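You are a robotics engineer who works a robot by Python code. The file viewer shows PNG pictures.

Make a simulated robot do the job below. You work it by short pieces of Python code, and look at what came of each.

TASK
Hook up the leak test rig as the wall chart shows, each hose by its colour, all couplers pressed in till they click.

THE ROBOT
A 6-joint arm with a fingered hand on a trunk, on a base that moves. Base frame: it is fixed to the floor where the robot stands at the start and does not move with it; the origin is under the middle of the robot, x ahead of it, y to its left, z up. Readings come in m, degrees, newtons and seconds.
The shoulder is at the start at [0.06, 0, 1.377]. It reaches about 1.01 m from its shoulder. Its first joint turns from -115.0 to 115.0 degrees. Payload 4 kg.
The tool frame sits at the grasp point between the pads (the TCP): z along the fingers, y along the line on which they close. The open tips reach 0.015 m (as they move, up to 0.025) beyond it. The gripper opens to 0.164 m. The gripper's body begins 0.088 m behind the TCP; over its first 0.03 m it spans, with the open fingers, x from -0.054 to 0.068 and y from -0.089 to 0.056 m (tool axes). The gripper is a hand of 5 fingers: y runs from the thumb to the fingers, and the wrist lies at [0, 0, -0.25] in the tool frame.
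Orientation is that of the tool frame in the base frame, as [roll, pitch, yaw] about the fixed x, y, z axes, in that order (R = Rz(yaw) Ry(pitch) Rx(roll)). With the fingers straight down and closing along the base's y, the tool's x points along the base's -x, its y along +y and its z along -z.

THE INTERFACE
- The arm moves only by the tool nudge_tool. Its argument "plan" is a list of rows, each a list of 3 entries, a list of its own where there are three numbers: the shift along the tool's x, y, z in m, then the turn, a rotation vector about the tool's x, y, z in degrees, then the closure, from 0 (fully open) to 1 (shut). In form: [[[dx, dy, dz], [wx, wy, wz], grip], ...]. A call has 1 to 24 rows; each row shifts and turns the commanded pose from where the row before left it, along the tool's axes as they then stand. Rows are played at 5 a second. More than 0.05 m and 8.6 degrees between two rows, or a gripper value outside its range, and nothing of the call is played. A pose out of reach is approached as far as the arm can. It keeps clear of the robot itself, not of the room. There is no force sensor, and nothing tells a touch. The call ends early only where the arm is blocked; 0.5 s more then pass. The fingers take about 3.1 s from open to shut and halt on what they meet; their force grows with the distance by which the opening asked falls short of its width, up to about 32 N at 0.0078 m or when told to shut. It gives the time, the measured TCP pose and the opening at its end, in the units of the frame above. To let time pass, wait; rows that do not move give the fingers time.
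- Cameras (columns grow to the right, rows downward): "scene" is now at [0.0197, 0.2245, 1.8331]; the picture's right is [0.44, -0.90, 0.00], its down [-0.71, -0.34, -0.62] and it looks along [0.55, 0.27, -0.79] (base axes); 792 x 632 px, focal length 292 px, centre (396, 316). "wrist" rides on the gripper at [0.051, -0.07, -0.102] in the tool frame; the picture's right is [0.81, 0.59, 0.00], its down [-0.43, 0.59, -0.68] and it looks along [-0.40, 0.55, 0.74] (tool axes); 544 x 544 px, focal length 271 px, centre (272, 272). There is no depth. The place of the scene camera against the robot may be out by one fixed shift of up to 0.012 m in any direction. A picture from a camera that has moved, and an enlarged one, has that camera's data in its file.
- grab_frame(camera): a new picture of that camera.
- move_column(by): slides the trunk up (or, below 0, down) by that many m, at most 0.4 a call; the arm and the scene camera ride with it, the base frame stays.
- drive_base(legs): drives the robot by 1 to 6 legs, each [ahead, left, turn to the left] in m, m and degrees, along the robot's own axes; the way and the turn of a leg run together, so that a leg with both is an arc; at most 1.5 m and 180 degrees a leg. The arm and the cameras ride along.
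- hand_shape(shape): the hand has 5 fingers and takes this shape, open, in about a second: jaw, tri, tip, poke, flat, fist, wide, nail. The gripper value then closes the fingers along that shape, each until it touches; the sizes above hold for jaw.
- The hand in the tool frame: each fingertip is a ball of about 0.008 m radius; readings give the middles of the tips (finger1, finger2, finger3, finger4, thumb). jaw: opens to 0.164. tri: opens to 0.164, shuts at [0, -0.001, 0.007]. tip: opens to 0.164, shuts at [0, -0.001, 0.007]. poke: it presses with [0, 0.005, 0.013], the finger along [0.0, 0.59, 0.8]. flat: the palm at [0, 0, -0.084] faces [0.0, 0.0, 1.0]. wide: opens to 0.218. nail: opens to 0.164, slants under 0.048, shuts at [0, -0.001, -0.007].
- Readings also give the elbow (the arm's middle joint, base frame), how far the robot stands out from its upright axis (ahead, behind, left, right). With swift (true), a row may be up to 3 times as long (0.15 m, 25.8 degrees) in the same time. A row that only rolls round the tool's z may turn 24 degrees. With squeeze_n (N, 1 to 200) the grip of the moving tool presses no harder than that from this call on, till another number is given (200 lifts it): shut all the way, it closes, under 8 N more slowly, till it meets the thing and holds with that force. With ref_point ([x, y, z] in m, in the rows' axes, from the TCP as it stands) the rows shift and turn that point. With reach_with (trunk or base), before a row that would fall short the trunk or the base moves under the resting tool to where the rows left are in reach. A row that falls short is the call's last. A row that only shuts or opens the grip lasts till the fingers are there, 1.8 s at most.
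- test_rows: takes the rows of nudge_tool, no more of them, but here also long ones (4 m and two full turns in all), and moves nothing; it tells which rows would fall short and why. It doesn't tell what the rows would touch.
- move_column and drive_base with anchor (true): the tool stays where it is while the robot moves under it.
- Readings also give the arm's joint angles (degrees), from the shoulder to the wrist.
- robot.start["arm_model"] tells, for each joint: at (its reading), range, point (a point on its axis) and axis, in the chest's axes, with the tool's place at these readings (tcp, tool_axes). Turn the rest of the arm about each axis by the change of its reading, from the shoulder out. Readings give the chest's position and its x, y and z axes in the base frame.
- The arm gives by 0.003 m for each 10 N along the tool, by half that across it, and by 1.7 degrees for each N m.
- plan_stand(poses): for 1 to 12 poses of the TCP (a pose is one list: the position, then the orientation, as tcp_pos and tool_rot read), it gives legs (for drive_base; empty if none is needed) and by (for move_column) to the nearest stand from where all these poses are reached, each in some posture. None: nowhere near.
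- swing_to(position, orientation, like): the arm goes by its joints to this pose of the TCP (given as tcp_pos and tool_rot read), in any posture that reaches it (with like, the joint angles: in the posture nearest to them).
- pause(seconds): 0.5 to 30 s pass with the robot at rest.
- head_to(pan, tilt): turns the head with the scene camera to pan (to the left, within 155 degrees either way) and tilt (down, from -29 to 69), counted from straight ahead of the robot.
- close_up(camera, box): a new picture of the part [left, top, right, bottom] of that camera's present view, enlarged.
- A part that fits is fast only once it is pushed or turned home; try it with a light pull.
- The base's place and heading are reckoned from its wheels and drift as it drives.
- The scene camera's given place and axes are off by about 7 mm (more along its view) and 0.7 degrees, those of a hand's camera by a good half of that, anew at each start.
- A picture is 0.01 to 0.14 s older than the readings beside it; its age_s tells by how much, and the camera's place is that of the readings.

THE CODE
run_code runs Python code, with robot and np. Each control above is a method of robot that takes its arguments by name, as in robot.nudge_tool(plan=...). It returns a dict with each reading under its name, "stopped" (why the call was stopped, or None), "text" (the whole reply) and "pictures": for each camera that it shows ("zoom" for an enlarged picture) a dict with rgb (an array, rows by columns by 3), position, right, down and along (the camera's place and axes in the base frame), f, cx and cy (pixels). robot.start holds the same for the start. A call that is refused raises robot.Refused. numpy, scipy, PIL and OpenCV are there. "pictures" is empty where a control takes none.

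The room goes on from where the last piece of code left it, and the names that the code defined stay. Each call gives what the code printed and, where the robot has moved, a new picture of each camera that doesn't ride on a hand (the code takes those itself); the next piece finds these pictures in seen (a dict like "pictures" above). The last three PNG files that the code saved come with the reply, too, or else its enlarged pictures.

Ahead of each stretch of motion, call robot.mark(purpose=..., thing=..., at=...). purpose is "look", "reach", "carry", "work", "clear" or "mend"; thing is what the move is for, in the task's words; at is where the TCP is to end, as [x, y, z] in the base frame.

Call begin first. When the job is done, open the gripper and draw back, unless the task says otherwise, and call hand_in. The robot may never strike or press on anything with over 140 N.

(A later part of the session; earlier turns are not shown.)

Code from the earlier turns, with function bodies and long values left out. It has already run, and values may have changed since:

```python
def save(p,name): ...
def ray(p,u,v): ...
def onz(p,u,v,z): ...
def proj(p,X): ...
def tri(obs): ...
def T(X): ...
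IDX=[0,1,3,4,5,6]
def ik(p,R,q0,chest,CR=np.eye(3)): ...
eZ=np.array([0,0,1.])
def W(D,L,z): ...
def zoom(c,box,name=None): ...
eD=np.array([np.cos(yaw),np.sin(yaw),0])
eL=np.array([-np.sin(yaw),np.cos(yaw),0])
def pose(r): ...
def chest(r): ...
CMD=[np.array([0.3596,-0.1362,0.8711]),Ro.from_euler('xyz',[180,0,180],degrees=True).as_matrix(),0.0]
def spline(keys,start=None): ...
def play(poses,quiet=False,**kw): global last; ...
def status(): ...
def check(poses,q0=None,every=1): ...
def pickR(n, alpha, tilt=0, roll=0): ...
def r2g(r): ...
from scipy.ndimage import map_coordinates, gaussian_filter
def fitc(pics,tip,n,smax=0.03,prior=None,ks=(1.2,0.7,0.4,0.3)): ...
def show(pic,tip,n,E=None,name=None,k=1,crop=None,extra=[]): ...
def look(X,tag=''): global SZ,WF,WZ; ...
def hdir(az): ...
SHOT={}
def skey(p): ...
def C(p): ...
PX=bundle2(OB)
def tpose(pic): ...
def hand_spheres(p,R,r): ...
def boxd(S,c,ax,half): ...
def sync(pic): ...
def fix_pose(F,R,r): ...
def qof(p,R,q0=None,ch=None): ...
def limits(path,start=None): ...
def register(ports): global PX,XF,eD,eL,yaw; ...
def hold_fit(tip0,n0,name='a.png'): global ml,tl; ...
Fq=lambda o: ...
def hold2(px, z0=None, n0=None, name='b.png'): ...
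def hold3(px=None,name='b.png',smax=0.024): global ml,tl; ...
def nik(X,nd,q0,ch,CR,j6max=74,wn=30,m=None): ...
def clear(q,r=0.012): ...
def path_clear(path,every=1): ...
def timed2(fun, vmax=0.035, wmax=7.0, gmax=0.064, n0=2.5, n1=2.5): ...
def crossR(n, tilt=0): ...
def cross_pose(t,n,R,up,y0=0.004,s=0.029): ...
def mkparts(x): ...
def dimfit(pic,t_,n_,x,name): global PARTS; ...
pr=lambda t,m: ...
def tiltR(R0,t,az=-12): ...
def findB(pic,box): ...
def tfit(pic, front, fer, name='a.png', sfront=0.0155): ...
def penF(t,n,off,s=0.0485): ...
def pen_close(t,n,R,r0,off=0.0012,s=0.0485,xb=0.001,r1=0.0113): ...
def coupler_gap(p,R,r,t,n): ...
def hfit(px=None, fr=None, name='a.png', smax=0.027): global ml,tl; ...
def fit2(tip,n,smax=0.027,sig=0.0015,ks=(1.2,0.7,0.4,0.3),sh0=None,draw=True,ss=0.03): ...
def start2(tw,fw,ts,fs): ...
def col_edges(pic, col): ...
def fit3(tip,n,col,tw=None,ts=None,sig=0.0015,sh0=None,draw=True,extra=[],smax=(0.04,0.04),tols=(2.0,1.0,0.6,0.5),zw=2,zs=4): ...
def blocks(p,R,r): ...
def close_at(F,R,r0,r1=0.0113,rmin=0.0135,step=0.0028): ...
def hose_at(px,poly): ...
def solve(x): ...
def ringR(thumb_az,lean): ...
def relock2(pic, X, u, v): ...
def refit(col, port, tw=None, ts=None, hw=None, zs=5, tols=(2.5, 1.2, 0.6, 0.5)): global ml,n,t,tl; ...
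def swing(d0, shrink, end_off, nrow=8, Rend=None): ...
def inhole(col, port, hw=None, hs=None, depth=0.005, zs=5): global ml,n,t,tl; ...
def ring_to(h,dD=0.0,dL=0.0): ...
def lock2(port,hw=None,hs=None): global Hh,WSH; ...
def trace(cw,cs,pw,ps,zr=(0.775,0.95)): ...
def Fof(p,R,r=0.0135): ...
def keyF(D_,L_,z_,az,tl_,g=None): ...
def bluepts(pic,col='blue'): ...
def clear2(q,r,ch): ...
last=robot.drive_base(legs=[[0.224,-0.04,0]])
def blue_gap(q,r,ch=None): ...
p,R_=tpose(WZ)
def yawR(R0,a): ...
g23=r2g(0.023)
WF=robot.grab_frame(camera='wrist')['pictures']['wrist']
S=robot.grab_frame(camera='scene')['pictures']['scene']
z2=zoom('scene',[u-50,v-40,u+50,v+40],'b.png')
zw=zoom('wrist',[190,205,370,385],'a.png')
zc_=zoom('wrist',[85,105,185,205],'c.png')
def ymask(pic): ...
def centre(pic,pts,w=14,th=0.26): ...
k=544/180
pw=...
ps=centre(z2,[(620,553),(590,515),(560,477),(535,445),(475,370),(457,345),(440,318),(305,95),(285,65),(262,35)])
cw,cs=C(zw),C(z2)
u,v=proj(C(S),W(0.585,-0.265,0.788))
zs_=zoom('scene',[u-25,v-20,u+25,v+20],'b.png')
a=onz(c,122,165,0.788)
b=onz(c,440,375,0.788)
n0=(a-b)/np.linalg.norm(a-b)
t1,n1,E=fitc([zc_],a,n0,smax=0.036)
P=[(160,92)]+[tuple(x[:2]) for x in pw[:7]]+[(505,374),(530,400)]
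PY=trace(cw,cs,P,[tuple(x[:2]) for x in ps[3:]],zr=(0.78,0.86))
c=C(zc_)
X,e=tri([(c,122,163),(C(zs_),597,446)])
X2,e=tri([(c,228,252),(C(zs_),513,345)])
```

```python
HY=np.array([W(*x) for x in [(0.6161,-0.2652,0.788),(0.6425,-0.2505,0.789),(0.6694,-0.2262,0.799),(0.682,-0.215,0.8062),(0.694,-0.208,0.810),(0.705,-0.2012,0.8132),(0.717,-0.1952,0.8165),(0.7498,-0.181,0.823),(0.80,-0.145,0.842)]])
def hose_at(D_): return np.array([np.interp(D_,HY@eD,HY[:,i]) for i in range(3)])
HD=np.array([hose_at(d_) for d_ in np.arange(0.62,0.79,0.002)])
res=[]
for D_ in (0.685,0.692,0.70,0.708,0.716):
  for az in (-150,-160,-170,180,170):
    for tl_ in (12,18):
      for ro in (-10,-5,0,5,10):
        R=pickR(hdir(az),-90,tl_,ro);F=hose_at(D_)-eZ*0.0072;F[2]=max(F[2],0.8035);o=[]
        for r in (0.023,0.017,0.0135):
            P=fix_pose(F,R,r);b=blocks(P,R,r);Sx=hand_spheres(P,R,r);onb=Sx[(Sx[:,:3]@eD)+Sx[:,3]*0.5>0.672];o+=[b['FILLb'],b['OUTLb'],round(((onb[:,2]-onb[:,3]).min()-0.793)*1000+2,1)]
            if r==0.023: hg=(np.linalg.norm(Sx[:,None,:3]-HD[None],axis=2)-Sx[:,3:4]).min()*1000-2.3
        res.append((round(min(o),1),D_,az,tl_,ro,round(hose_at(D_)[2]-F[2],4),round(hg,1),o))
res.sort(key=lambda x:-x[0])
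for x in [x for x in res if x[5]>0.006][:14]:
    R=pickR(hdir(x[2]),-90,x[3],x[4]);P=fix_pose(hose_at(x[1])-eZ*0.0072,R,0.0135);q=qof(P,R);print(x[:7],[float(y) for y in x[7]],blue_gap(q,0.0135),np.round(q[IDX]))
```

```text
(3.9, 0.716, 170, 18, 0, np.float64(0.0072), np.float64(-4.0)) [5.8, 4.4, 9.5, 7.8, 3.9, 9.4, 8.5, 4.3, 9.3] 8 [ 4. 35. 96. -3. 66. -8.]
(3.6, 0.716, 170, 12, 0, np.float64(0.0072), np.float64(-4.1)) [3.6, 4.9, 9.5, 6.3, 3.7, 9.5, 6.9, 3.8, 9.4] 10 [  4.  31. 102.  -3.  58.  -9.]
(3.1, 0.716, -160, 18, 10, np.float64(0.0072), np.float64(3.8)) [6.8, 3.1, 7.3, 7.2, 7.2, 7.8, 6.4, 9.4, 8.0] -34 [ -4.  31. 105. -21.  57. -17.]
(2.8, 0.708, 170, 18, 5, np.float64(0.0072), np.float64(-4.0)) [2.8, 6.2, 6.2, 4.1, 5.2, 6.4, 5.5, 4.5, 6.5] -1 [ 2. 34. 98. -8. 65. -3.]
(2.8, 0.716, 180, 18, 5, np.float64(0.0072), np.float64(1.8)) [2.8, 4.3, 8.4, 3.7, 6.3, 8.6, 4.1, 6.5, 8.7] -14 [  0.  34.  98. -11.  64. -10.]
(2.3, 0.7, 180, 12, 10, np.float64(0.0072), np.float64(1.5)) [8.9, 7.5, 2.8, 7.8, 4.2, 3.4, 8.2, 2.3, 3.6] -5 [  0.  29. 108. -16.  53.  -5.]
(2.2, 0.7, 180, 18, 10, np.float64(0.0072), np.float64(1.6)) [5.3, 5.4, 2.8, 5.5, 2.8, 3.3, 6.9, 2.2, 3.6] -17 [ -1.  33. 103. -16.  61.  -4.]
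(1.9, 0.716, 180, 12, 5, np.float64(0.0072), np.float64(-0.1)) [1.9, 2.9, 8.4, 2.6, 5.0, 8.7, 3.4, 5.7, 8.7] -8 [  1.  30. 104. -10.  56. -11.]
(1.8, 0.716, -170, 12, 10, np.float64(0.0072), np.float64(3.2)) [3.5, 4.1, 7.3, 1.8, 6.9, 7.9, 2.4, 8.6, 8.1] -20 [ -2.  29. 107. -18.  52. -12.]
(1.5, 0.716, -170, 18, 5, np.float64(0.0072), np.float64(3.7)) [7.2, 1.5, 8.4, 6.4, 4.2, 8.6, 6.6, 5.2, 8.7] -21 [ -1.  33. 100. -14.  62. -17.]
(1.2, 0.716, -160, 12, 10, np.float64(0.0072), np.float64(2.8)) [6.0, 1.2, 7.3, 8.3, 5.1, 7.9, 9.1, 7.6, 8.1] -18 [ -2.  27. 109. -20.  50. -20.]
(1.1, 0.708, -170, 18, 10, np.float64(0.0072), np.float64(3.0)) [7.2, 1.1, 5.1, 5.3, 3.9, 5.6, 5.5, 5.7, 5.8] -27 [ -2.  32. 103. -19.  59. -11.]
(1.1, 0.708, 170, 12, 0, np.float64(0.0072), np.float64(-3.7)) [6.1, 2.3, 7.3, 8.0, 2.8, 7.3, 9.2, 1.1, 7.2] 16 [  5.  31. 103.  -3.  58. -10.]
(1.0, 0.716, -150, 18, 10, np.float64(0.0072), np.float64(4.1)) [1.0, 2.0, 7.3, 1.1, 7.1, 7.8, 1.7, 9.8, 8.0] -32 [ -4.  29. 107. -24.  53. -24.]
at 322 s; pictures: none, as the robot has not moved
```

```python
res=[]
for D_ in (0.70,0.708,0.716):
  for az in (-152,-160,-168):
    for tl_ in (15,20):
      for ro in (0,4,8):
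       for dL in (0,0.004,0.008,0.012):
        R=pickR(hdir(az),-90,tl_,ro);F=hose_at(D_)-eZ*0.0075+eL*dL;o=[]
        b=blocks(fix_pose(hose_at(D_)+eL*min(dL,0.003),R,0.022),R,0.022);o+=[b['OUTLb']]
        for r in (0.022,0.0142):
            P=fix_pose(F,R,r);b=blocks(P,R,r);Sx=hand_spheres(P,R,r);o+=[b['FILLb'],b['OUTLb'],round(float((Sx[:,2]-Sx[:,3]).min()-0.793)*1000+1,1)]
        res.append((min(o),D_,az,tl_,ro,dL,o))
res.sort(key=lambda x:-x[0])
for x in res[:16]:
    R=pickR(hdir(x[2]),-90,x[3],x[4]);P=fix_pose(hose_at(x[1])-eZ*0.0075+eL*x[5],R,0.0142);q=qof(P,R);print(x,blue_gap(q,0.0142),np.round(q[IDX]))
```

```text
(4.4, 0.716, -168, 20, 4, 0.004, [6.6, 5.6, 4.4, 7.4, 4.6, 7.6, 7.4]) -25 [ -1.  34.  99. -14.  64. -18.]
(4.1, 0.716, -160, 15, 8, 0.004, [6.6, 4.1, 5.0, 6.5, 5.4, 9.7, 7.0]) -26 [ -2.  29. 106. -18.  54. -21.]
(3.9, 0.716, -160, 20, 4, 0.008, [5.3, 3.9, 7.0, 7.4, 4.2, 11.1, 7.4]) -34 [ -3.  33. 101. -16.  62. -24.]
(3.8, 0.716, -168, 20, 8, 0, [7.3, 4.0, 4.6, 6.5, 3.8, 8.3, 6.9]) -32 [ -3.  34. 100. -18.  62. -14.]
(3.6, 0.716, -168, 20, 0, 0.008, [3.6, 6.5, 4.6, 8.2, 6.2, 7.1, 8.0]) -18 [ -0.  35.  97. -10.  66. -23.]
(3.5, 0.708, -168, 20, 8, 0.004, [5.3, 6.4, 3.7, 4.3, 3.5, 7.0, 4.7]) -31 [ -2.  33. 102. -18.  61. -14.]
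(3.5, 0.716, -160, 20, 8, 0.004, [8.6, 5.1, 7.0, 6.5, 3.5, 11.5, 6.9]) -39 [ -4.  32. 102. -20.  60. -19.]
(3.4, 0.716, -160, 20, 4, 0.004, [5.3, 7.0, 3.4, 7.4, 7.5, 7.6, 7.4]) -31 [ -2.  33. 100. -16.  62. -24.]
(3.1, 0.716, -168, 15, 8, 0, [5.6, 5.3, 3.1, 6.5, 4.3, 6.9, 7.0]) -23 [ -2.  31. 104. -17.  56. -15.]
(3.0, 0.716, -160, 20, 8, 0, [5.6, 8.5, 3.0, 6.5, 7.2, 7.9, 6.9]) -36 [ -3.  32. 102. -20.  60. -19.]
(2.9, 0.716, -168, 15, 4, 0.004, [5.2, 6.7, 2.9, 7.4, 4.7, 6.3, 7.5]) -18 [ -0.  31. 103. -12.  58. -20.]
(2.9, 0.716, -168, 20, 0, 0.012, [3.6, 3.6, 7.7, 8.2, 2.9, 10.2, 8.0]) -22 [ -1.  35.  97. -10.  66. -22.]
(2.7, 0.708, -160, 20, 8, 0.004, [4.0, 4.9, 2.7, 4.3, 7.1, 6.9, 4.7]) -32 [ -3.  32. 104. -20.  59. -19.]
(2.7, 0.716, -160, 15, 4, 0.008, [3.6, 2.7, 5.1, 7.4, 5.4, 9.5, 7.5]) -23 [ -1.  30. 104. -14.  56. -26.]
(2.4, 0.716, -168, 15, 0, 0.008, [2.4, 6.9, 2.8, 8.2, 6.0, 5.7, 8.0]) -12 [  1.  32. 101.  -8.  60. -24.]
(2.4, 0.716, -168, 15, 0, 0.012, [2.4, 4.0, 6.0, 8.2, 3.0, 8.8, 8.0]) -15 [  0.  32. 101.  -8.  60. -24.]
at 322 s; pictures: none, as the robot has not moved
```

```python
sync(zw)
Rt=pickR(hdir(-166),-90,17,4);g22=r2g(0.022);H0=hose_at(0.713);Ft=H0-eZ*0.0078+eL*0.005
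keys=[(fix_pose(H0+W(-0.006,0.001,0.014),Rt,0.022),Rt,g23),(fix_pose(H0+W(0,0.003,0.0),Rt,0.022),Rt,g23),(fix_pose(Ft,Rt,0.022),Rt,g23)]
path=timed2(spline(keys),vmax=0.009,n0=2,n1=3);limits(path)
print([(b['FILLb'],b['OUTLb']) for b in (blocks(k[0],k[1],0.023) for k in path)])
robot.mark(purpose='reach',thing='yellow hose behind the first coupler',at=list(keys[-1][0]))
play(path)
WF=robot.grab_frame(camera='wrist')['pictures']['wrist'];save(WF,'c.png');zw=zoom('wrist',[190,170,370,350],'a.png')
S=robot.grab_frame(camera='scene')['pictures']['scene'];u,v=proj(C(S),W(0.70,-0.19,0.83));z2=zoom('scene',[u-50,v-40,u+50,v+40],'b.png')
```

```text
sync shift mm [-3.3 -1.1  3.3] cam-vs-reading [-2.4 -1.2  0.2] [-0.05 -0.15 -0.11]
rows 9 0.009 1.7
[(29.8, 22.1), (28.3, 19.6), (25.4, 13.6), (21.4, 9.3), (16.3, 6.9), (13.2, 4.6), (11.2, 2.8), (9.4, 1.9), (8.6, 1.6)]
t 324.2 tcp [ 0.7007 -0.1946  0.8184] err mm [ 2.2  1.2 -1.1] deg [ 0.1   0.2  -0.02] gap 0.0302 q [-0.4, 31.1, 0.0, 103.2, -13.4, 59.4, -21.2] chest [0.1889, 0.0589, 1.0311]
 tips r [23.3 22.  22.7 22.4 23.2] z [6.8 6.2 7.2 8.  5.8] az [ -18.   54.  128. -161.  -90.]
at 324 s; pictures: scene, c.png, a.png, b.png
```

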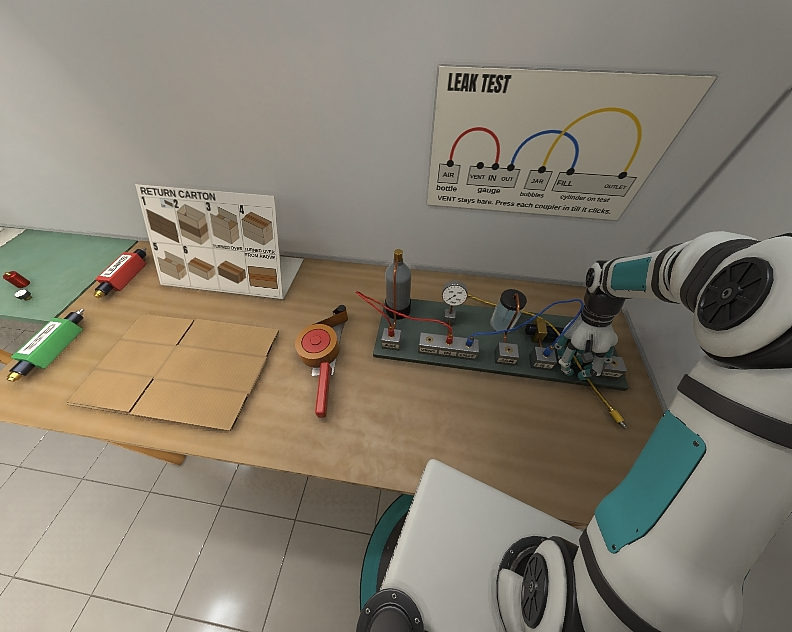

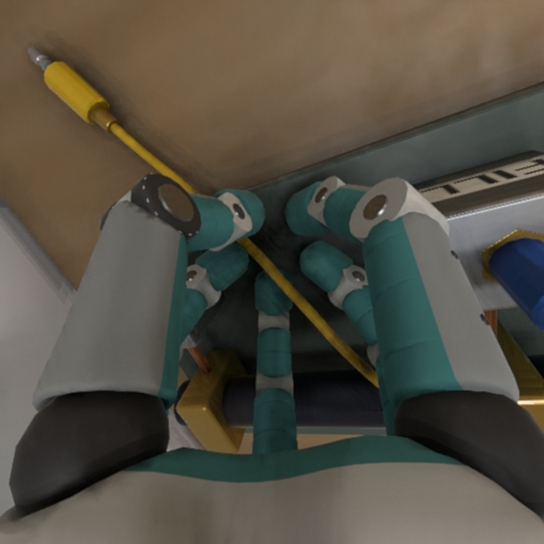

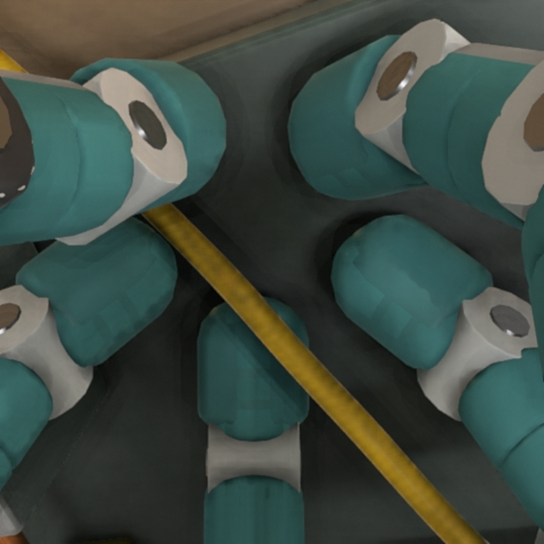

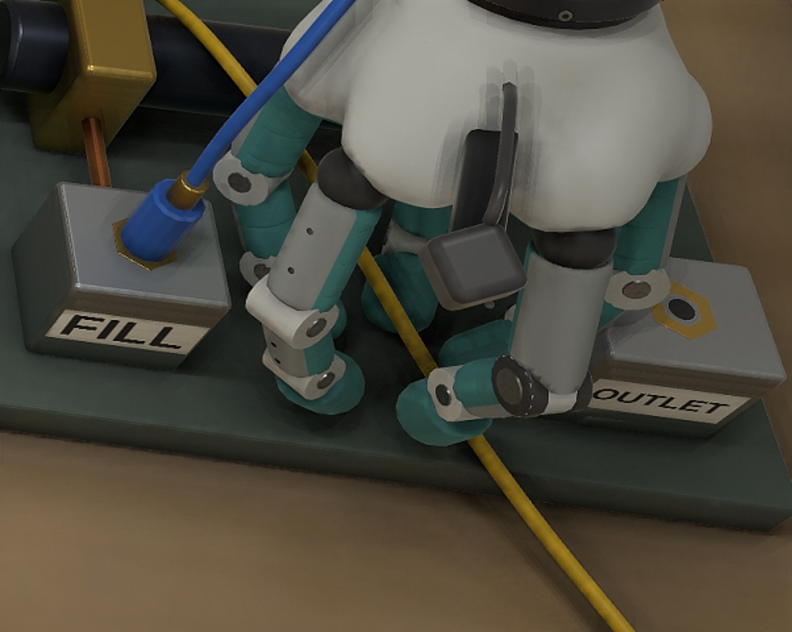

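```python
SHOT.pop(skey(z2),None);SHOT[skey(zw)]=W(-0.0026,-0.0004,-0.0004)-W(0,0,0)
cw,cs=C(zw),C(z2)
pw=centre(zw,[(165,215),(210,264),(260,316),(310,372),(360,428),(410,485),(450,527)],w=22,th=0.24);print(pw.round(1))
ps=centre(z2,[(310,165),(366,262),(390,303),(410,338),(425,364),(484,455),(510,487)],th=0.24);print(ps.round(1))
P=[(60,105)]+[tuple(x[:2]) for x in pw]
PY=trace(cw,cs,P,[tuple(x[:2]) for x in ps[:6]],zr=(0.78,0.86))
p,R=tpose(zw);print('tips',[T(p+R@np.array(f)).round(4).tolist() for f in last['fingertips']])
for X in PY: print(np.round(R.T@(X-p)*1000,1))
for x in pw:
    d=cw['f']*0.00466/x[2];r_=ray(cw,*x[:2]);X=cw['position']+r_*d/(r_@cw['along']);print('by width',T(X),np.round(R.T@(X-p)*1000,1))
```

```text
Traceback (most recent call last):
  File "code236", line 2, in <module>
    cw,cs=C(zw),C(z2)
          ~^^^^
  File "code42", line 6, in C
    return corr(q,SHOT[k]) if k in SHOT else q
           ~~~~^^^^^^^^^^^
  File "code11", line 25, in corr
    R2=Rc@Ro.from_rotvec(x[:3]).as_matrix(); q=dict(p); q['position']=np.array(p['position'])+Rc@x[3:6]
                                                                                              ~~^~~~~~~
ValueError: matmul: Input operand 1 has a mismatch in its core dimension 0, with gufunc signature (n?,k),(k,m?)->(n?,m?) (size 0 is different from 3)
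at 324 s; pictures: none, as the robot has not moved
```

```python
SHOT.pop(skey(zw),None)
print(relock2(WF,W(0.5695,-0.2885,0.788),29.5,49.5))
cw,cs=C(zw),C(z2)
pw=centre(zw,[(165,215),(210,264),(260,316),(310,372),(360,428),(410,485),(450,527)],w=22,th=0.24);print(pw.round(1))
ps=centre(z2,[(310,165),(366,262),(390,303),(410,338),(425,364),(484,455),(510,487)],th=0.24);print(ps.round(1))
P=[(60,105)]+[tuple(x[:2]) for x in pw]
PY=trace(cw,cs,P,[tuple(x[:2]) for x in ps[:6]],zr=(0.78,0.86))
p,R=tpose(zw);print('tips',[T(p+R@np.array(f)).round(4).tolist() for f in last['fingertips']])
for X in PY: print(np.round(R.T@(X-p)*1000,1))
for x in pw:
    d=cw['f']*0.00466/x[2];r_=ray(cw,*x[:2]);X=cw['position']+r_*d/(r_@cw['along']);print('by width',T(X),np.round(R.T@(X-p)*1000,1))
```

```text
[-1.4  1.7  0.2]
[[164.1 215.8  26.7]
 [210.9 263.1  27.5]
 [259.6 316.4  27. ]
 [309.4 372.6  27.5]
 [360.7 427.3  29.2]
 [411.1 484.   28.1]
 [450.2 526.8  28. ]]
[[307.8 166.2  14. ]
 [366.  262.   15.7]
 [390.5 302.7  15.1]
 [410.2 337.9  18.2]
 [426.2 363.3  16.6]
 [485.2 454.2  17.5]
 [509.9 487.1  18.9]]
(np.float64(307.83490772676686), np.float64(166.24995017836142)) [ 0.7582 -0.1779  0.823 ] 9.0
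(np.float64(365.9567429999268), np.float64(262.02507652178156)) [ 0.724  -0.1898  0.822 ] 0.2
(np.float64(390.47598445701465), np.float64(302.72443005120203)) [ 0.7117 -0.1962  0.819 ] 0.1
(np.float64(410.17347335371187), np.float64(337.90046610852596)) [ 0.7026 -0.2026  0.814 ] 0.8
(np.float64(426.18320360888055), np.float64(363.2516489995115)) [ 0.6959 -0.2074  0.811 ] 0.5
(np.float64(485.19287652041186), np.float64(454.17565443711374)) [ 0.6685 -0.2212  0.8065] 0.8
tips [[0.6874, -0.1755, 0.8147], [0.7131, -0.1792, 0.8086], [0.7194, -0.2053, 0.8094], [0.6975, -0.2177, 0.8165], [0.6781, -0.2003, 0.8218]]
[  2.3  56.  -19.8]
[-0.9 21.9 -8.1]
[-3.9  9.9 -1.1]
[-7.6  1.5  7. ]
[-10.5  -4.9  12.3]
[-16.9 -32.   25.8]
by width [ 0.6917 -0.2109  0.8084] [-12.7  -8.8  16.4]
by width [ 0.7001 -0.2035  0.8142] [-7.9 -1.1  7.6]
by width [ 0.7117 -0.1988  0.8148] [-6.1 10.5  3.3]
by width [ 0.7215 -0.1921  0.8198] [-2.4 19.7 -5. ]
by width [ 0.7277 -0.1839  0.8289] [  3.4  24.5 -16.5]
by width [ 0.7415 -0.1796  0.8277] [  4.4  38.7 -19.6]
by width [ 0.7501 -0.1752  0.8295] [  6.4  47.1 -24.1]
at 324 s; pictures: none, as the robot has not moved
```

```python
R=CMD[1];Fc=CMD[0]+R@np.array([0.0008,0.809*0.023,0.007])
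rs=[0.0205,0.018,0.016,0.0142]
path=[(fix_pose(Fc+R@np.array([-0.0007*(i+1),0,0]),R,r+0.001*(i<3)),R,r2g(r)) for i,r in enumerate(rs)]
robot.mark(purpose='reach',thing='yellow hose behind the first coupler',at=list(path[-1][0]))
play(path)
WF=robot.grab_frame(camera='wrist')['pictures']['wrist'];save(WF,'c.png');zw=zoom('wrist',[190,170,370,350],'a.png')
ft=np.array(last['fingertips']);print(np.linalg.norm(ft[1]-ft[2]))
```

```text
t 325.6 tcp [ 0.7076 -0.1944  0.8163] err mm [ 1.1  2.4 -1.1] deg [ 0.1   0.2  -0.02] gap 0.0171 q [-0.5, 32.4, 0.0, 101.5, -13.3, 59.8, -21.3] chest [0.189, 0.0588, 1.031]
 tips r [12.8 12.5 12.8 14.1 14.6] z [4.4 3.8 6.  5.3 5.3] az [ -17.   55.  127. -164.  -91.]
0.014962954253756175
at 326 s; pictures: scene, c.png, a.png
```

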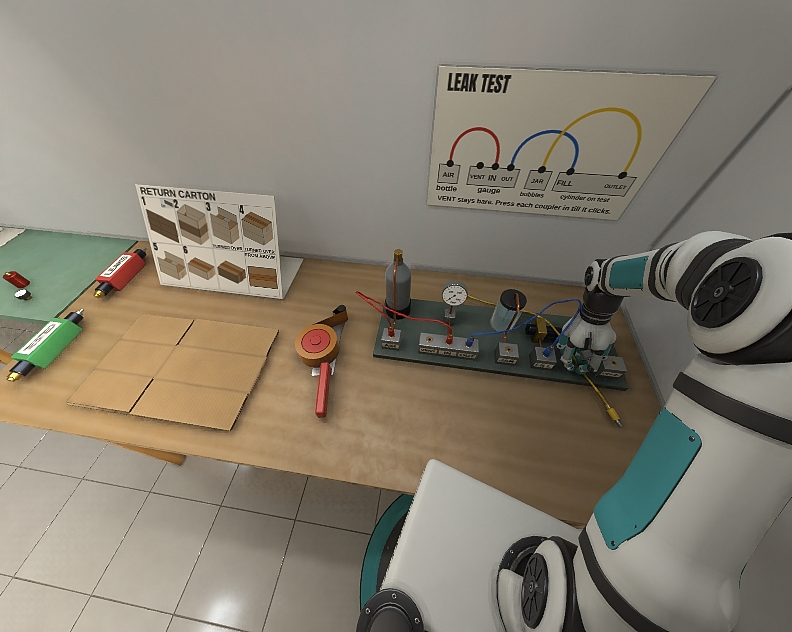

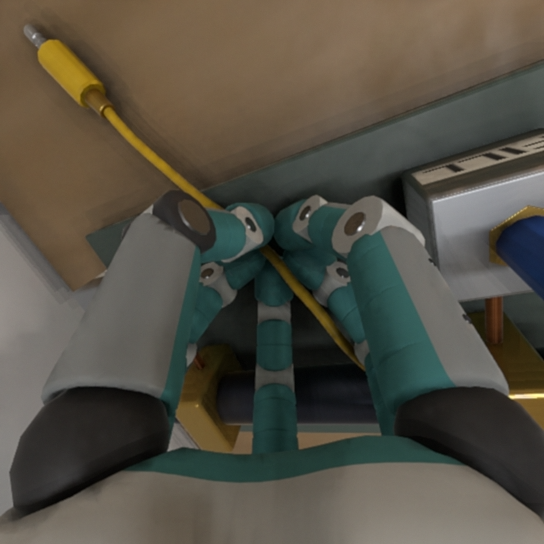

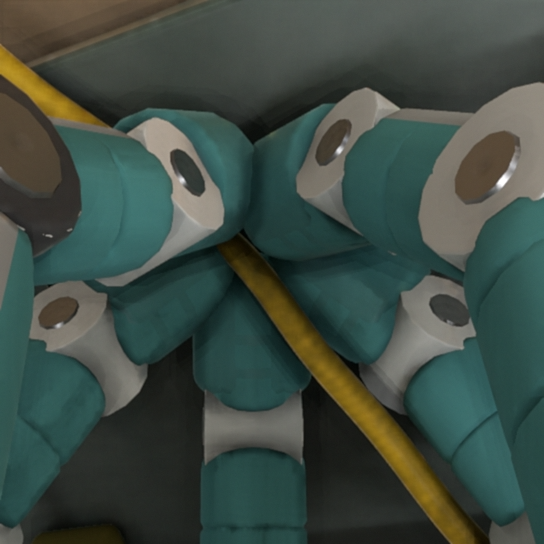

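```python
SHOT.pop(skey(WF),None);c=C(WF);off=W(-0.0015,0.001,0)
Fe=onz(c,105,110,0.788)+off;Tp=onz(c,27,29,0.788)+off;print(T(Fe),T(Tp),np.linalg.norm(Fe-Tp))
def keyF2(D_,L_,z_,az,tl_,ro,g):
    R=pickR(hdir(az),-90,tl_,ro);return (W(D_,L_,z_)-R@np.array([0.0008,0.809*0.0135,0.007]),R,g)
gs=CMD[2];print(T(Fof(CMD[0],CMD[1])))
keys=[keyF2(0.685,-0.197,0.809,-166,20,4,gs),keyF2(0.655,-0.212,0.804,-160,26,3,gs),keyF2(0.636,-0.232,0.799,-153,32,2,gs)]
path=timed2(spline(keys),vmax=0.012,wmax=3.5,n0=2,n1=3);limits(path);print(np.round(path_clear(path)))
def board_gap(p,R,r):
    Sx=hand_spheres(p,R,r);return round(float(boxd(Sx,W(0.7745,0.0,0.7865),np.c_[eD,eL,eZ],np.array([0.1025,0.322,0.0065])))*1000,1)
for k in path: b=blocks(k[0],k[1],0.0135);print(T(k[0]),b['FILLb'],b['OUTLb'],board_gap(k[0],k[1],0.0135))
```

```text
[ 0.6143 -0.259   0.788 ] [ 0.5723 -0.2761  0.788 ] 0.04530909608151579
[ 0.7146 -0.1947  0.8075]
rows 11 0.011 3.22
least clearance mm {'bottle': 363, 'gauge': 226, 'jar': 100, 'cyl': 3, 'AIR': 400, 'IN': 251, 'pipe': 109, 'back': 209, 'right': 119}
[  1.  33.   0. 107. -25.  65. -28.]
[ 0.7037 -0.1967  0.8178] 7.9 4.1 5.8
[ 0.6955 -0.1966  0.8186] 10.7 4.7 6.5
[ 0.6845 -0.1976  0.8192] 11.8 4.4 7.0
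[ 0.6738 -0.2     0.8192] 13.4 5.4 6.8
[ 0.6637 -0.2044  0.8181] 15.8 8.5 5.8
[ 0.6544 -0.21    0.8163] 19.9 13.2 5.9
[ 0.6462 -0.2168  0.8146] 23.4 13.8 5.5
[ 0.6392 -0.2237  0.813 ] 27.7 9.3 4.2
[ 0.6342 -0.2298  0.8118] 30.7 5.4 4.1
[ 0.6319 -0.2336  0.811 ] 32.9 2.8 4.2
[ 0.6312 -0.2349  0.8107] 33.8 2.0 3.8
at 326 s; pictures: none, as the robot has not moved
```

```python
keys=[keyF2(0.685,-0.196,0.809,-166,20,4,gs),keyF2(0.652,-0.207,0.805,-160,26,3,gs),keyF2(0.620,-0.235,0.800,-150,32,2,gs)]
path=timed2(spline(keys),vmax=0.013,wmax=3.5,n0=2,n1=3);limits(path);print(np.round(path_clear(path)))
print([(blocks(k[0],k[1],0.0135)['OUTLb'],board_gap(k[0],k[1],0.0135)) for k in path])
robot.mark(purpose='reach',thing='yellow hose, first coupler',at=list(keys[-1][0]))
play(path)
WF=robot.grab_frame(camera='wrist')['pictures']['wrist'];save(WF,'c.png');zw=zoom('wrist',[150,120,370,340],'a.png')
S=robot.grab_frame(camera='scene')['pictures']['scene'];z2=zoom('scene',[420,250,680,457],'b.png')
```

```text
rows 11 0.013 3.37
least clearance mm {'bottle': 363, 'gauge': 226, 'jar': 100, 'cyl': 4, 'AIR': 399, 'IN': 251, 'pipe': 109, 'back': 209, 'right': 118}
[  1.  30.   0. 111. -27.  63. -29.]
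[(4.1, 5.8), (4.9, 6.6), (4.8, 7.0), (7.7, 6.5), (12.9, 6.8), (18.5, 7.4), (16.6, 7.2), (11.8, 9.3), (9.0, 10.6), (8.4, 11.0), (8.1, 11.3)]
t 328.3 tcp [ 0.6174 -0.2395  0.811 ] err mm [ 2.  -1.4 -0.7] deg [ 0.1   0.31 -0.26] gap 0.0174 q [1.3, 30.8, 0.0, 110.5, -27.2, 63.4, -29.6] chest [0.1889, 0.0587, 1.0311]
 tips r [ 9.5  9.5  8.3 11.4 12.4] z [3.1 3.3 2.6 3.5 3.7] az [ -24.   54.  124. -164.  -89.]
at 328 s; pictures: scene, c.png, a.png, b.png
```

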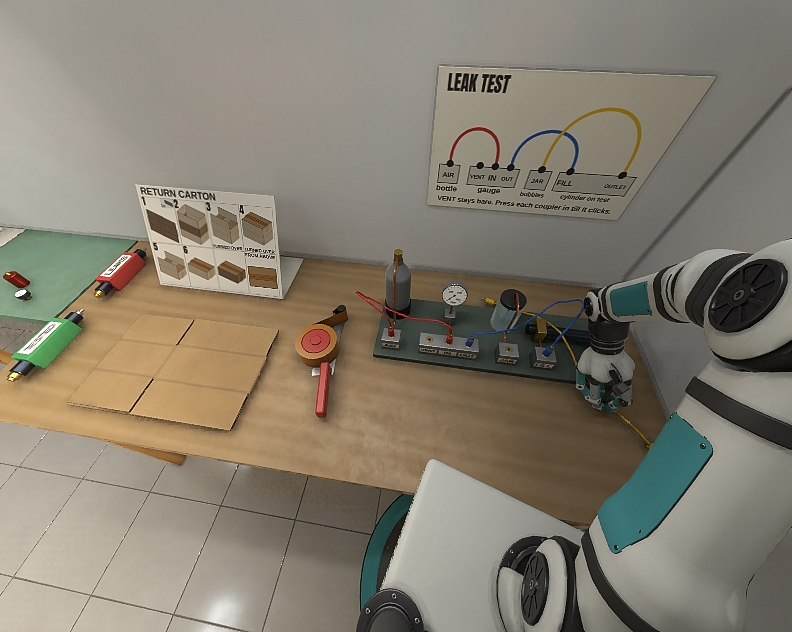

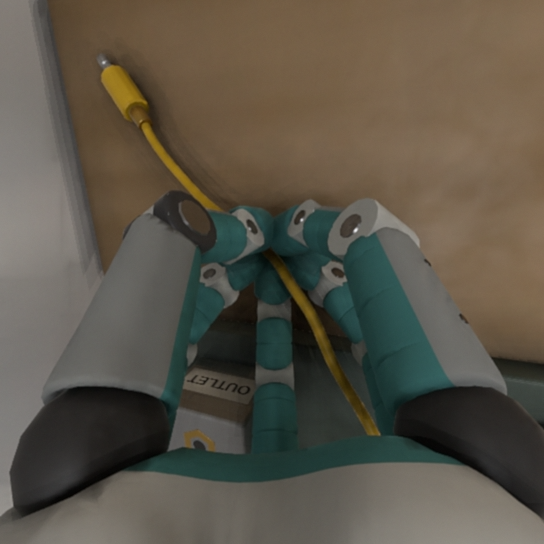

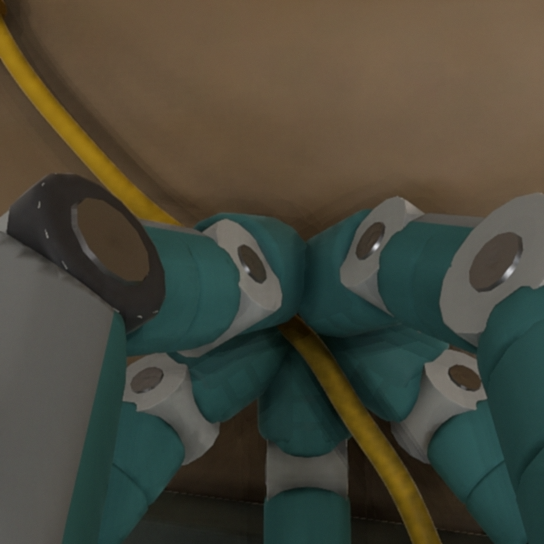

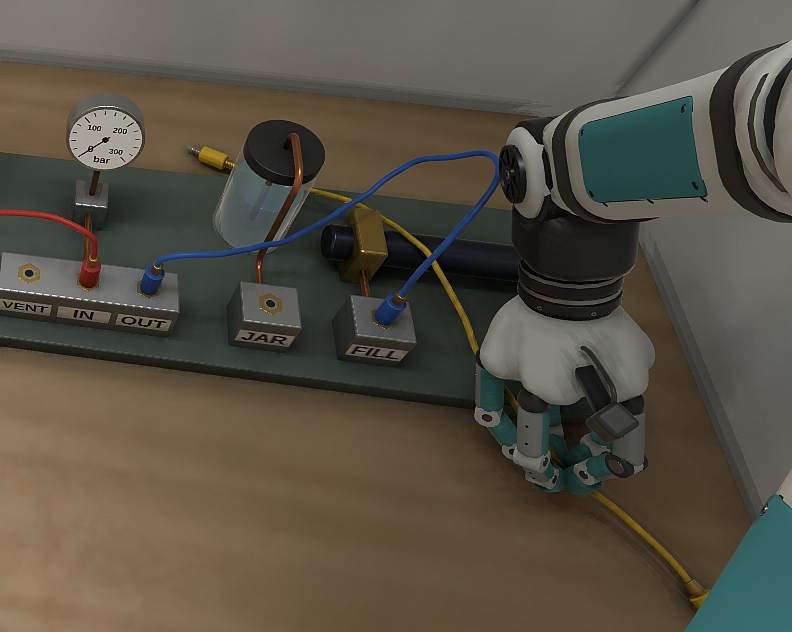

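```python
SHOT.pop(skey(WF),None);c=C(WF);pts=[onz(c,*px,z_) for px,z_ in [((143,122),0.788),((160,152),0.786),((185,182),0.788),((210,206),0.792)]];p,R=tpose(WF);rg=p+R@np.array([0,0,0.004])
print([T(x).round(3).tolist() for x in pts],T(rg),sum(np.linalg.norm(a-b) for a,b in zip(pts,pts[1:]+[rg])),T(onz(c,101,58,0.788)))
c=C(z2);print('Y2 tip',T(onz(c,187,151,0.788)),T(onz(c,234,166,0.788)))
CMD[0]=pose(last)[0].copy();gs=CMD[2]
keys=[(W(0.622,-0.262,0.90),pickR(hdir(-145),-90,17),gs),(W(0.648,-0.287,1.04),ringR(-135,0),gs),(W(0.735,-0.292,1.19),tiltR(ringR(-120,0),17,-25),gs),(W(0.79,-0.288,1.335),tiltR(ringR(-112,0),33,-25),gs)]
fL=spline(keys);path=timed2(fL,vmax=0.032,wmax=5,n0=3,n1=4);limits(path);print(np.round(path_clear(path)));check(path,every=3)
```

```text
[[0.542, -0.324, 0.788], [0.559, -0.316, 0.786], [0.577, -0.299, 0.788], [0.591, -0.281, 0.792]] [ 0.6145 -0.238   0.8074] 0.1181088853392664 [ 0.5064 -0.3478  0.788 ]
Y2 tip [0.9155 0.0299 0.788 ] [ 0.9023 -0.0164  0.788 ]
rows 22 0.031 4.87
least clearance mm {'bottle': 375, 'gauge': 240, 'jar': 134, 'cyl': 71, 'AIR': 407, 'IN': 267, 'pipe': 126, 'back': 209, 'right': 62}
[ 11.   9.   0.  61.   1.  77. -95.]
0 [ 0.6173 -0.2408  0.8154] [  2.  30. 111. -27.  63. -30.] 0.0 0.92
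3 [ 0.62   -0.2573  0.8782] [  7.  19. 113. -20.  61. -46.] 0.0 0.92
6 [ 0.631  -0.2758  0.9675] [ 14.   9. 109.  -9.  65. -66.] 0.0 0.92
9 [ 0.6544 -0.2884  1.0569] [ 18.   6. 100.   0.  73. -81.] 0.0 0.92
12 [ 0.7033 -0.2918  1.1364] [ 16.   6.  89.   1.  74. -87.] 0.0 0.92
15 [ 0.7477 -0.2918  1.2185] [ 14.   7.  78.   2.  75. -92.] 0.0 0.92
18 [ 0.7797 -0.2896  1.302 ] [ 12.   8.  66.   1.  76. -94.] 0.0 0.92
21 [ 0.79  -0.288  1.335] [ 11.   9.  61.   1.  77. -95.] 0.0 0.92
at 328 s; pictures: none, as the robot has not moved
```

```python
path=timed2(spline(keys[:3]),vmax=0.032,wmax=5,n0=3,n1=3);limits(path)
robot.mark(purpose='carry',thing='yellow hose over the rig to the front of the table',at=list(keys[-1][0]))
play(path)
WF=robot.grab_frame(camera='wrist')['pictures']['wrist'];save(WF,'c.png')
S=robot.grab_frame(camera='scene')['pictures']['scene'];z2=zoom('scene',[460,170,760,410],'b.png')
```

```text
rows 17 0.03 4.71
t 332.3 tcp [ 0.7344 -0.2923  1.188 ] err mm [-0.6 -0.3 -2. ] deg [-0.14  0.43  0.12] gap 0.0173 q [14.4, 6.5, 0.0, 81.8, 2.0, 75.1, -91.0] chest [0.1884, 0.0584, 1.0311]
 tips r [ 9.5  9.5  8.3 11.4 12.4] z [3.1 3.3 2.6 3.5 3.7] az [ -24.   54.  124. -164.  -89.]
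at 333 s; pictures: scene, c.png, b.png
```

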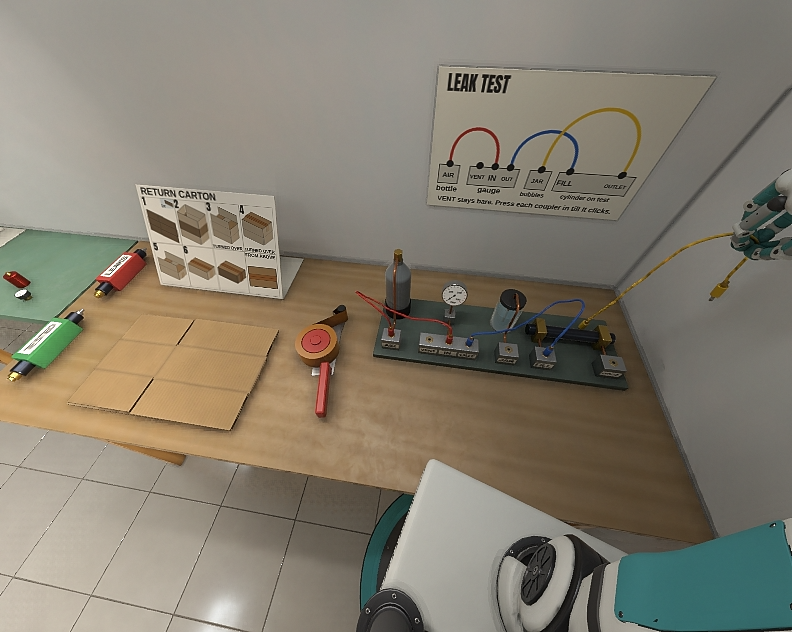

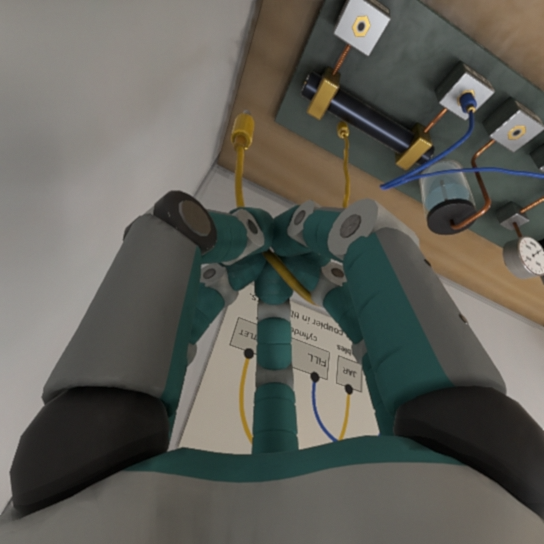

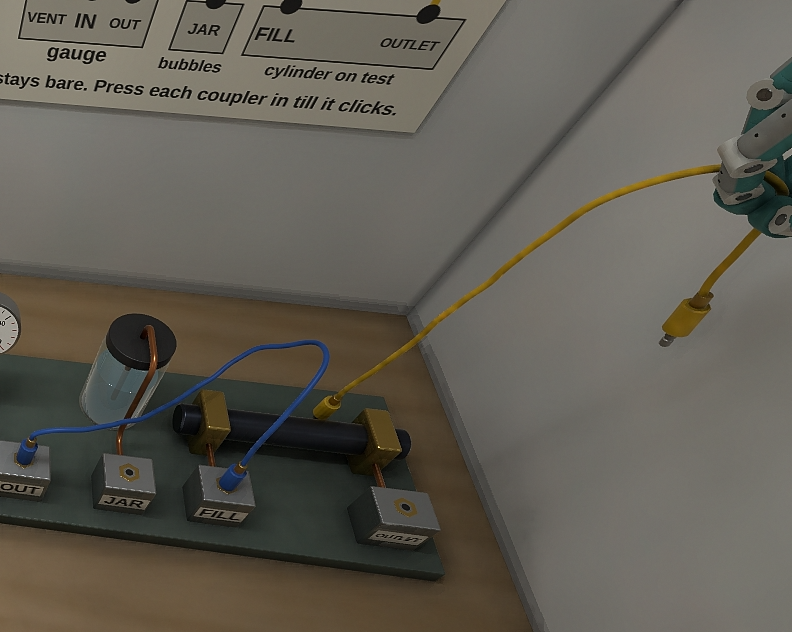

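```python
SHOT.pop(skey(WF),None);cw,cs=C(WF),C(z2)
zw=zoom('wrist',[220,90,380,250],'a.png')
for nm,a,b in [('Y2 ferrule end',(346,137),(341,395)),('Y1 tip',(245,112),(664,345)),('Y1 ferrule end',(241,150),(708,287))]:
    X,e=tri([(cw,*a),(cs,*b)]);print(nm,T(X),np.round(e,1).tolist())
p,R=tpose(WF);print(T(p+R@np.array([0,0,0.004])))
print('blue apex',T(tri([(cw,381,187),(cs,322,346)])[0]))
```

```text
Y2 ferrule end [ 0.8062 -0.2199  0.8756] [[0.0, -0.0], [-0.0, -0.0]]
Y1 tip [ 0.746  -0.3425  1.0493] [[0.2, -7.0], [-2.9, -5.9]]
Y1 ferrule end [ 0.7459 -0.33    1.1023] [[0.1, -0.9], [-0.2, -0.8]]
[ 0.7356 -0.2913  1.1831]
blue apex [ 0.8013 -0.1645  0.9505]
at 335 s; pictures: a.png
```

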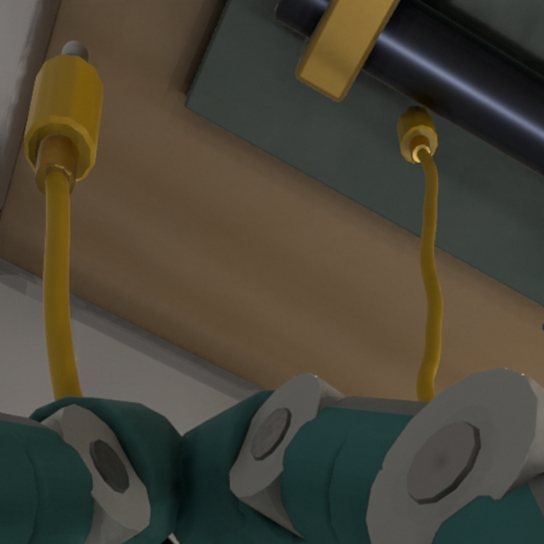

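```python
keys=[(W(0.738,-0.292,1.252),tiltR(ringR(-115,0),23,-25),gs)]
path=timed2(spline(keys),vmax=0.02,wmax=4,n0=2.5,n1=3);limits(path);print(np.round(path_clear(path)))
robot.mark(purpose='carry',thing='yellow hose over the rig to the front of the table',at=list(keys[-1][0]+np.array([-0.224,0.04,0])))
play(path)
S=robot.grab_frame(camera='scene')['pictures']['scene'];z2=zoom('scene',[492,150,792,390],'b.png');WF=robot.grab_frame(camera='wrist')['pictures']['wrist'];save(WF,'c.png')
```

```text
rows 6 0.018 2.28
least clearance mm {'bottle': 531, 'gauge': 436, 'jar': 345, 'cyl': 330, 'AIR': 472, 'IN': 410, 'pipe': 339, 'back': 250, 'right': 62}
[ 14.   5.   0.  76.   2.  76. -96.]
t 336.5 tcp [ 0.7391 -0.2914  1.251 ] err mm [ 1.1  0.6 -1. ] deg [-0.18  0.3   0.04] gap 0.0173 q [14.3, 4.9, 0.0, 75.9, 2.5, 76.7, -95.8] chest [0.1884, 0.0584, 1.0311]
 tips r [ 9.5  9.5  8.3 11.4 12.4] z [3.1 3.3 2.6 3.5 3.7] az [ -24.   54.  124. -164.  -89.]
at 337 s; pictures: scene, b.png, c.png
```

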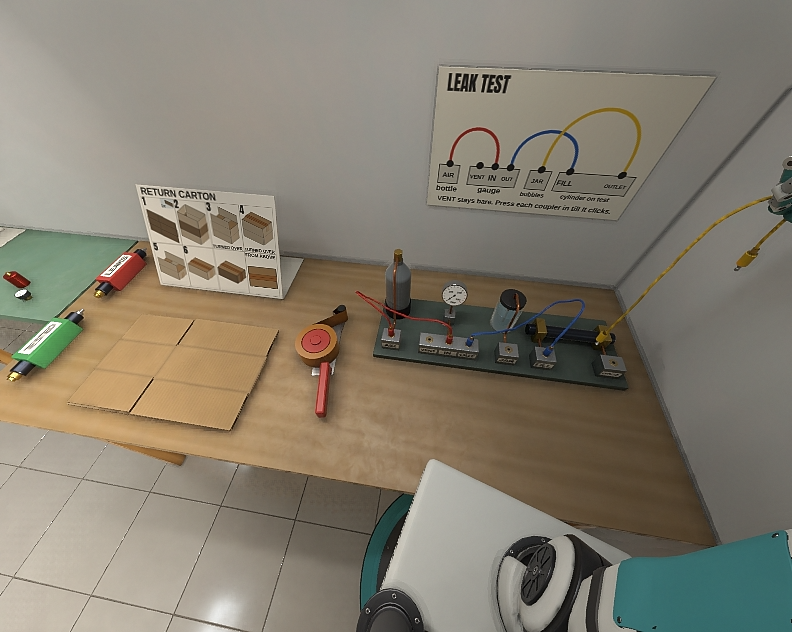

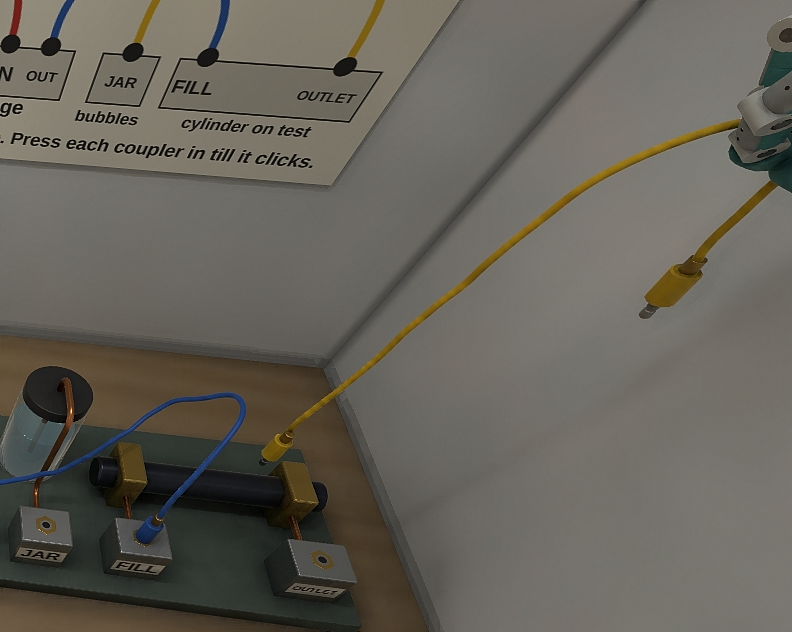

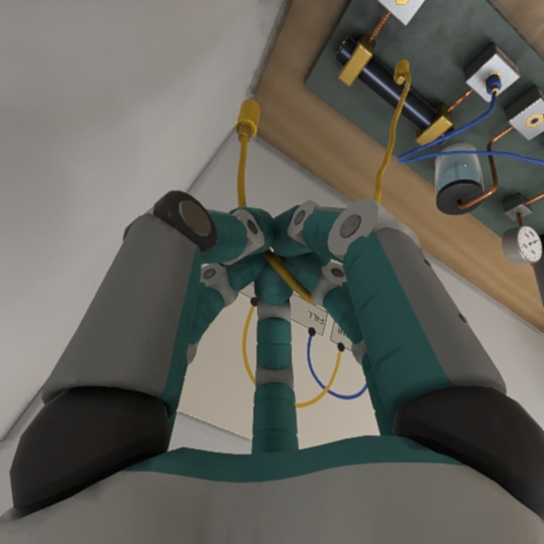

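```python
print(T(tri([(C(WF),405,79),(C(z2),290,432)])[0]))
last=robot.drive_base(legs=[[-0.224,0.04,0]]);print(last['stopped'],last['robot x, y, heading'])
CMD[0],CMD[1]=pose(last)
register(['VENT','JAR']);status()
S=robot.grab_frame(camera='scene')['pictures']['scene'];z2=zoom('scene',[492,150,792,390],'b.png');WF=robot.grab_frame(camera='wrist')['pictures']['wrist'];save(WF,'c.png')
```

```text
[ 0.7569 -0.2134  0.9372]
None [-0.031, 0.0924, 0.6]
shift mm [ 0.7  1.1 -0. ] turn -0.08 res [[-0.1, -0.0], [0.1, -0.0]]
t 343.0 tcp [ 0.5427 -0.1886  1.2501] err mm [0. 0. 0.] deg [0. 0. 0.] gap 0.0173 q [14.3, 4.7, 0.0, 76.2, 2.4, 76.4, -95.8] chest [-0.0292, 0.0977, 1.0314]
 tips r [ 9.5  9.5  8.3 11.4 12.4] z [3.1 3.3 2.6 3.5 3.7] az [ -24.   54.  124. -164.  -89.]
at 344 s; pictures: scene, b.png, c.png
```

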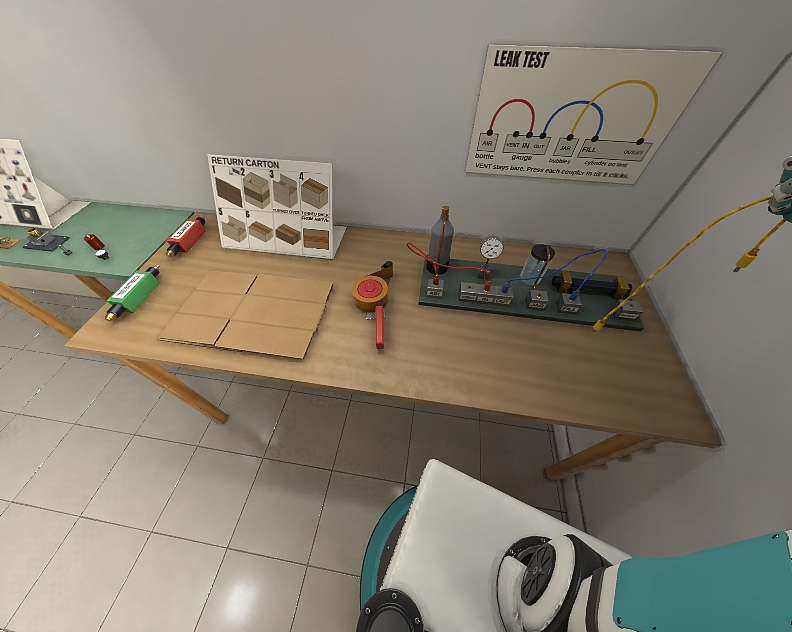

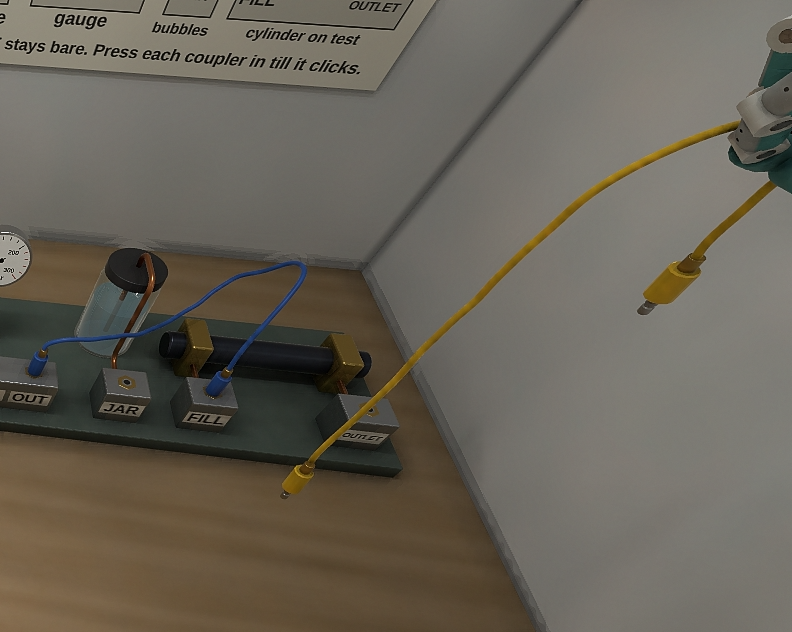

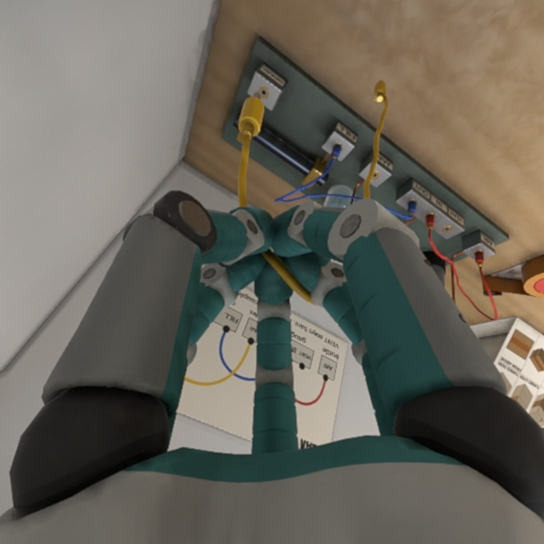

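```python
SHOT.pop(skey(WF),None);cw,cs=C(WF),C(z2)
for nm,a,b in [('Y2 ferrule end',(380,101),(311,461)),('Y1 tip',(257,94),(641,311)),('Y1 ferrule end',(247,137),(700,254))]:
    X,e=tri([(cw,*a),(cs,*b)]);print(nm,T(X),np.round(e,1).tolist())
p,R=tpose(WF);print(T(p+R@np.array([0,0,0.004])))
ch0=chest(last)
for dx,dz in ((0,0),(0,0.08),(0,0.15),(0.08,0),(0.12,0)):
    ch=(ch0[0]+np.array([dx,-0.18*dx,dz]),ch0[1]);o=[]
    for X,t_ in (((0.69,-0.23,1.01),8),((0.71,-0.271,0.90),4),((0.71,-0.271,0.88),4)):
        q,e=ik(W(*X),tiltR(ringR(-70,0),t_,-28),[10,50,0,50,0,75,-140],*ch);o.append((np.round(q[IDX]).tolist(),round(e,1)))
    print(dx,dz,o)
```

```text
Y2 ferrule end [ 0.5741 -0.1297  0.9188] [[2.7, -8.5], [-4.4, -9.6]]
Y1 tip [ 0.5673 -0.2437  1.1084] [[-0.4, 6.0], [3.0, 5.2]]
Y1 ferrule end [ 0.565  -0.2326  1.1595] [[-0.6, 4.1], [1.3, 3.9]]
[ 0.5444 -0.1893  1.2465]
0 0 [([10.0, 42.0, 54.0, -0.0, 75.0, -136.0], np.float64(0.0)), ([12.0, 59.0, 42.0, 0.0, 76.0, -139.0], np.float64(0.0)), ([12.0, 59.0, 43.0, 0.0, 74.0, -139.0], np.float64(0.0))]
0 0.08 [([10.0, 44.0, 63.0, -0.0, 65.0, -136.0], np.float64(0.0)), ([12.0, 62.0, 46.0, 0.0, 67.0, -139.0], np.float64(0.0)), ([12.0, 64.0, 47.0, 0.0, 66.0, -139.0], np.float64(0.0))]
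0 0.15 [([10.0, 48.0, 66.0, -0.0, 58.0, -136.0], np.float64(0.0)), ([12.0, 68.0, 46.0, 0.0, 62.0, -139.0], np.float64(0.0)), ([12.0, 70.0, 46.0, 0.0, 61.0, -139.0], np.float64(0.0))]
0.08 0 [([10.0, 26.0, 80.0, -0.0, 66.0, -136.0], np.float64(0.0)), ([13.0, 40.0, 73.0, 0.0, 63.0, -139.0], np.float64(0.0)), ([13.0, 42.0, 74.0, 0.0, 60.0, -139.0], np.float64(0.0))]
0.12 0 [([10.0, 20.0, 89.0, -0.0, 63.0, -136.0], np.float64(0.0)), ([13.0, 34.0, 84.0, 0.0, 58.0, -139.0], np.float64(0.0)), ([13.0, 35.0, 85.0, 0.0, 56.0, -139.0], np.float64(0.0))]
at 344 s; pictures: none, as the robot has not moved
```

```python
keys=[(W(0.515,-0.125,1.205),tiltR(ringR(-100,0),19,-25),gs),(W(0.505,-0.095,1.155),tiltR(ringR(-85,0),14,-25),gs),(W(0.575,-0.16,1.075),tiltR(ringR(-75,0),10,-27),gs),(W(0.682,-0.226,1.015),tiltR(ringR(-72,0),7,-28),gs)]
path=timed2(spline(keys),vmax=0.022,wmax=4,n0=3,n1=6);limits(path);print(np.round(path_clear(path)))
q=None;o=[]
for k in path: q=qof(k[0],k[1],q);o.append(blue_gap(q,0.011))
print(min(o),len(path))
if len(path)>24: path=timed2(spline(keys),vmax=0.024,wmax=4.5,n0=3,n1=6)
robot.mark(purpose='carry',thing='yellow coupler to OUTLET',at=list(keys[-1][0]))
play(path)
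look(PX['OUTLET']+eZ*0.03)
```

```text
rows 25 0.022 3.92
least clearance mm {'bottle': 427, 'gauge': 302, 'jar': 206, 'cyl': 175, 'AIR': 440, 'IN': 315, 'pipe': 193, 'back': 293, 'right': 79}
[  10.   41.    0.   56.   -0.   76. -134.]
86 25
t 349.3 tcp [ 0.6848 -0.2259  1.017 ] err mm [2.8 0.1 2. ] deg [ 0.06 -0.14  0.08] gap 0.0173 q [10.2, 41.1, 0.0, 55.2, -0.1, 76.5, -134.2] chest [-0.0282, 0.0967, 1.0314]
 tips r [ 9.5  9.5  8.2 11.4 12.4] z [3.1 3.3 2.9 3.5 3.7] az [ -24.   54.  130. -164.  -89.]
at 350 s; pictures: scene, a.png, b.png, c.png
```

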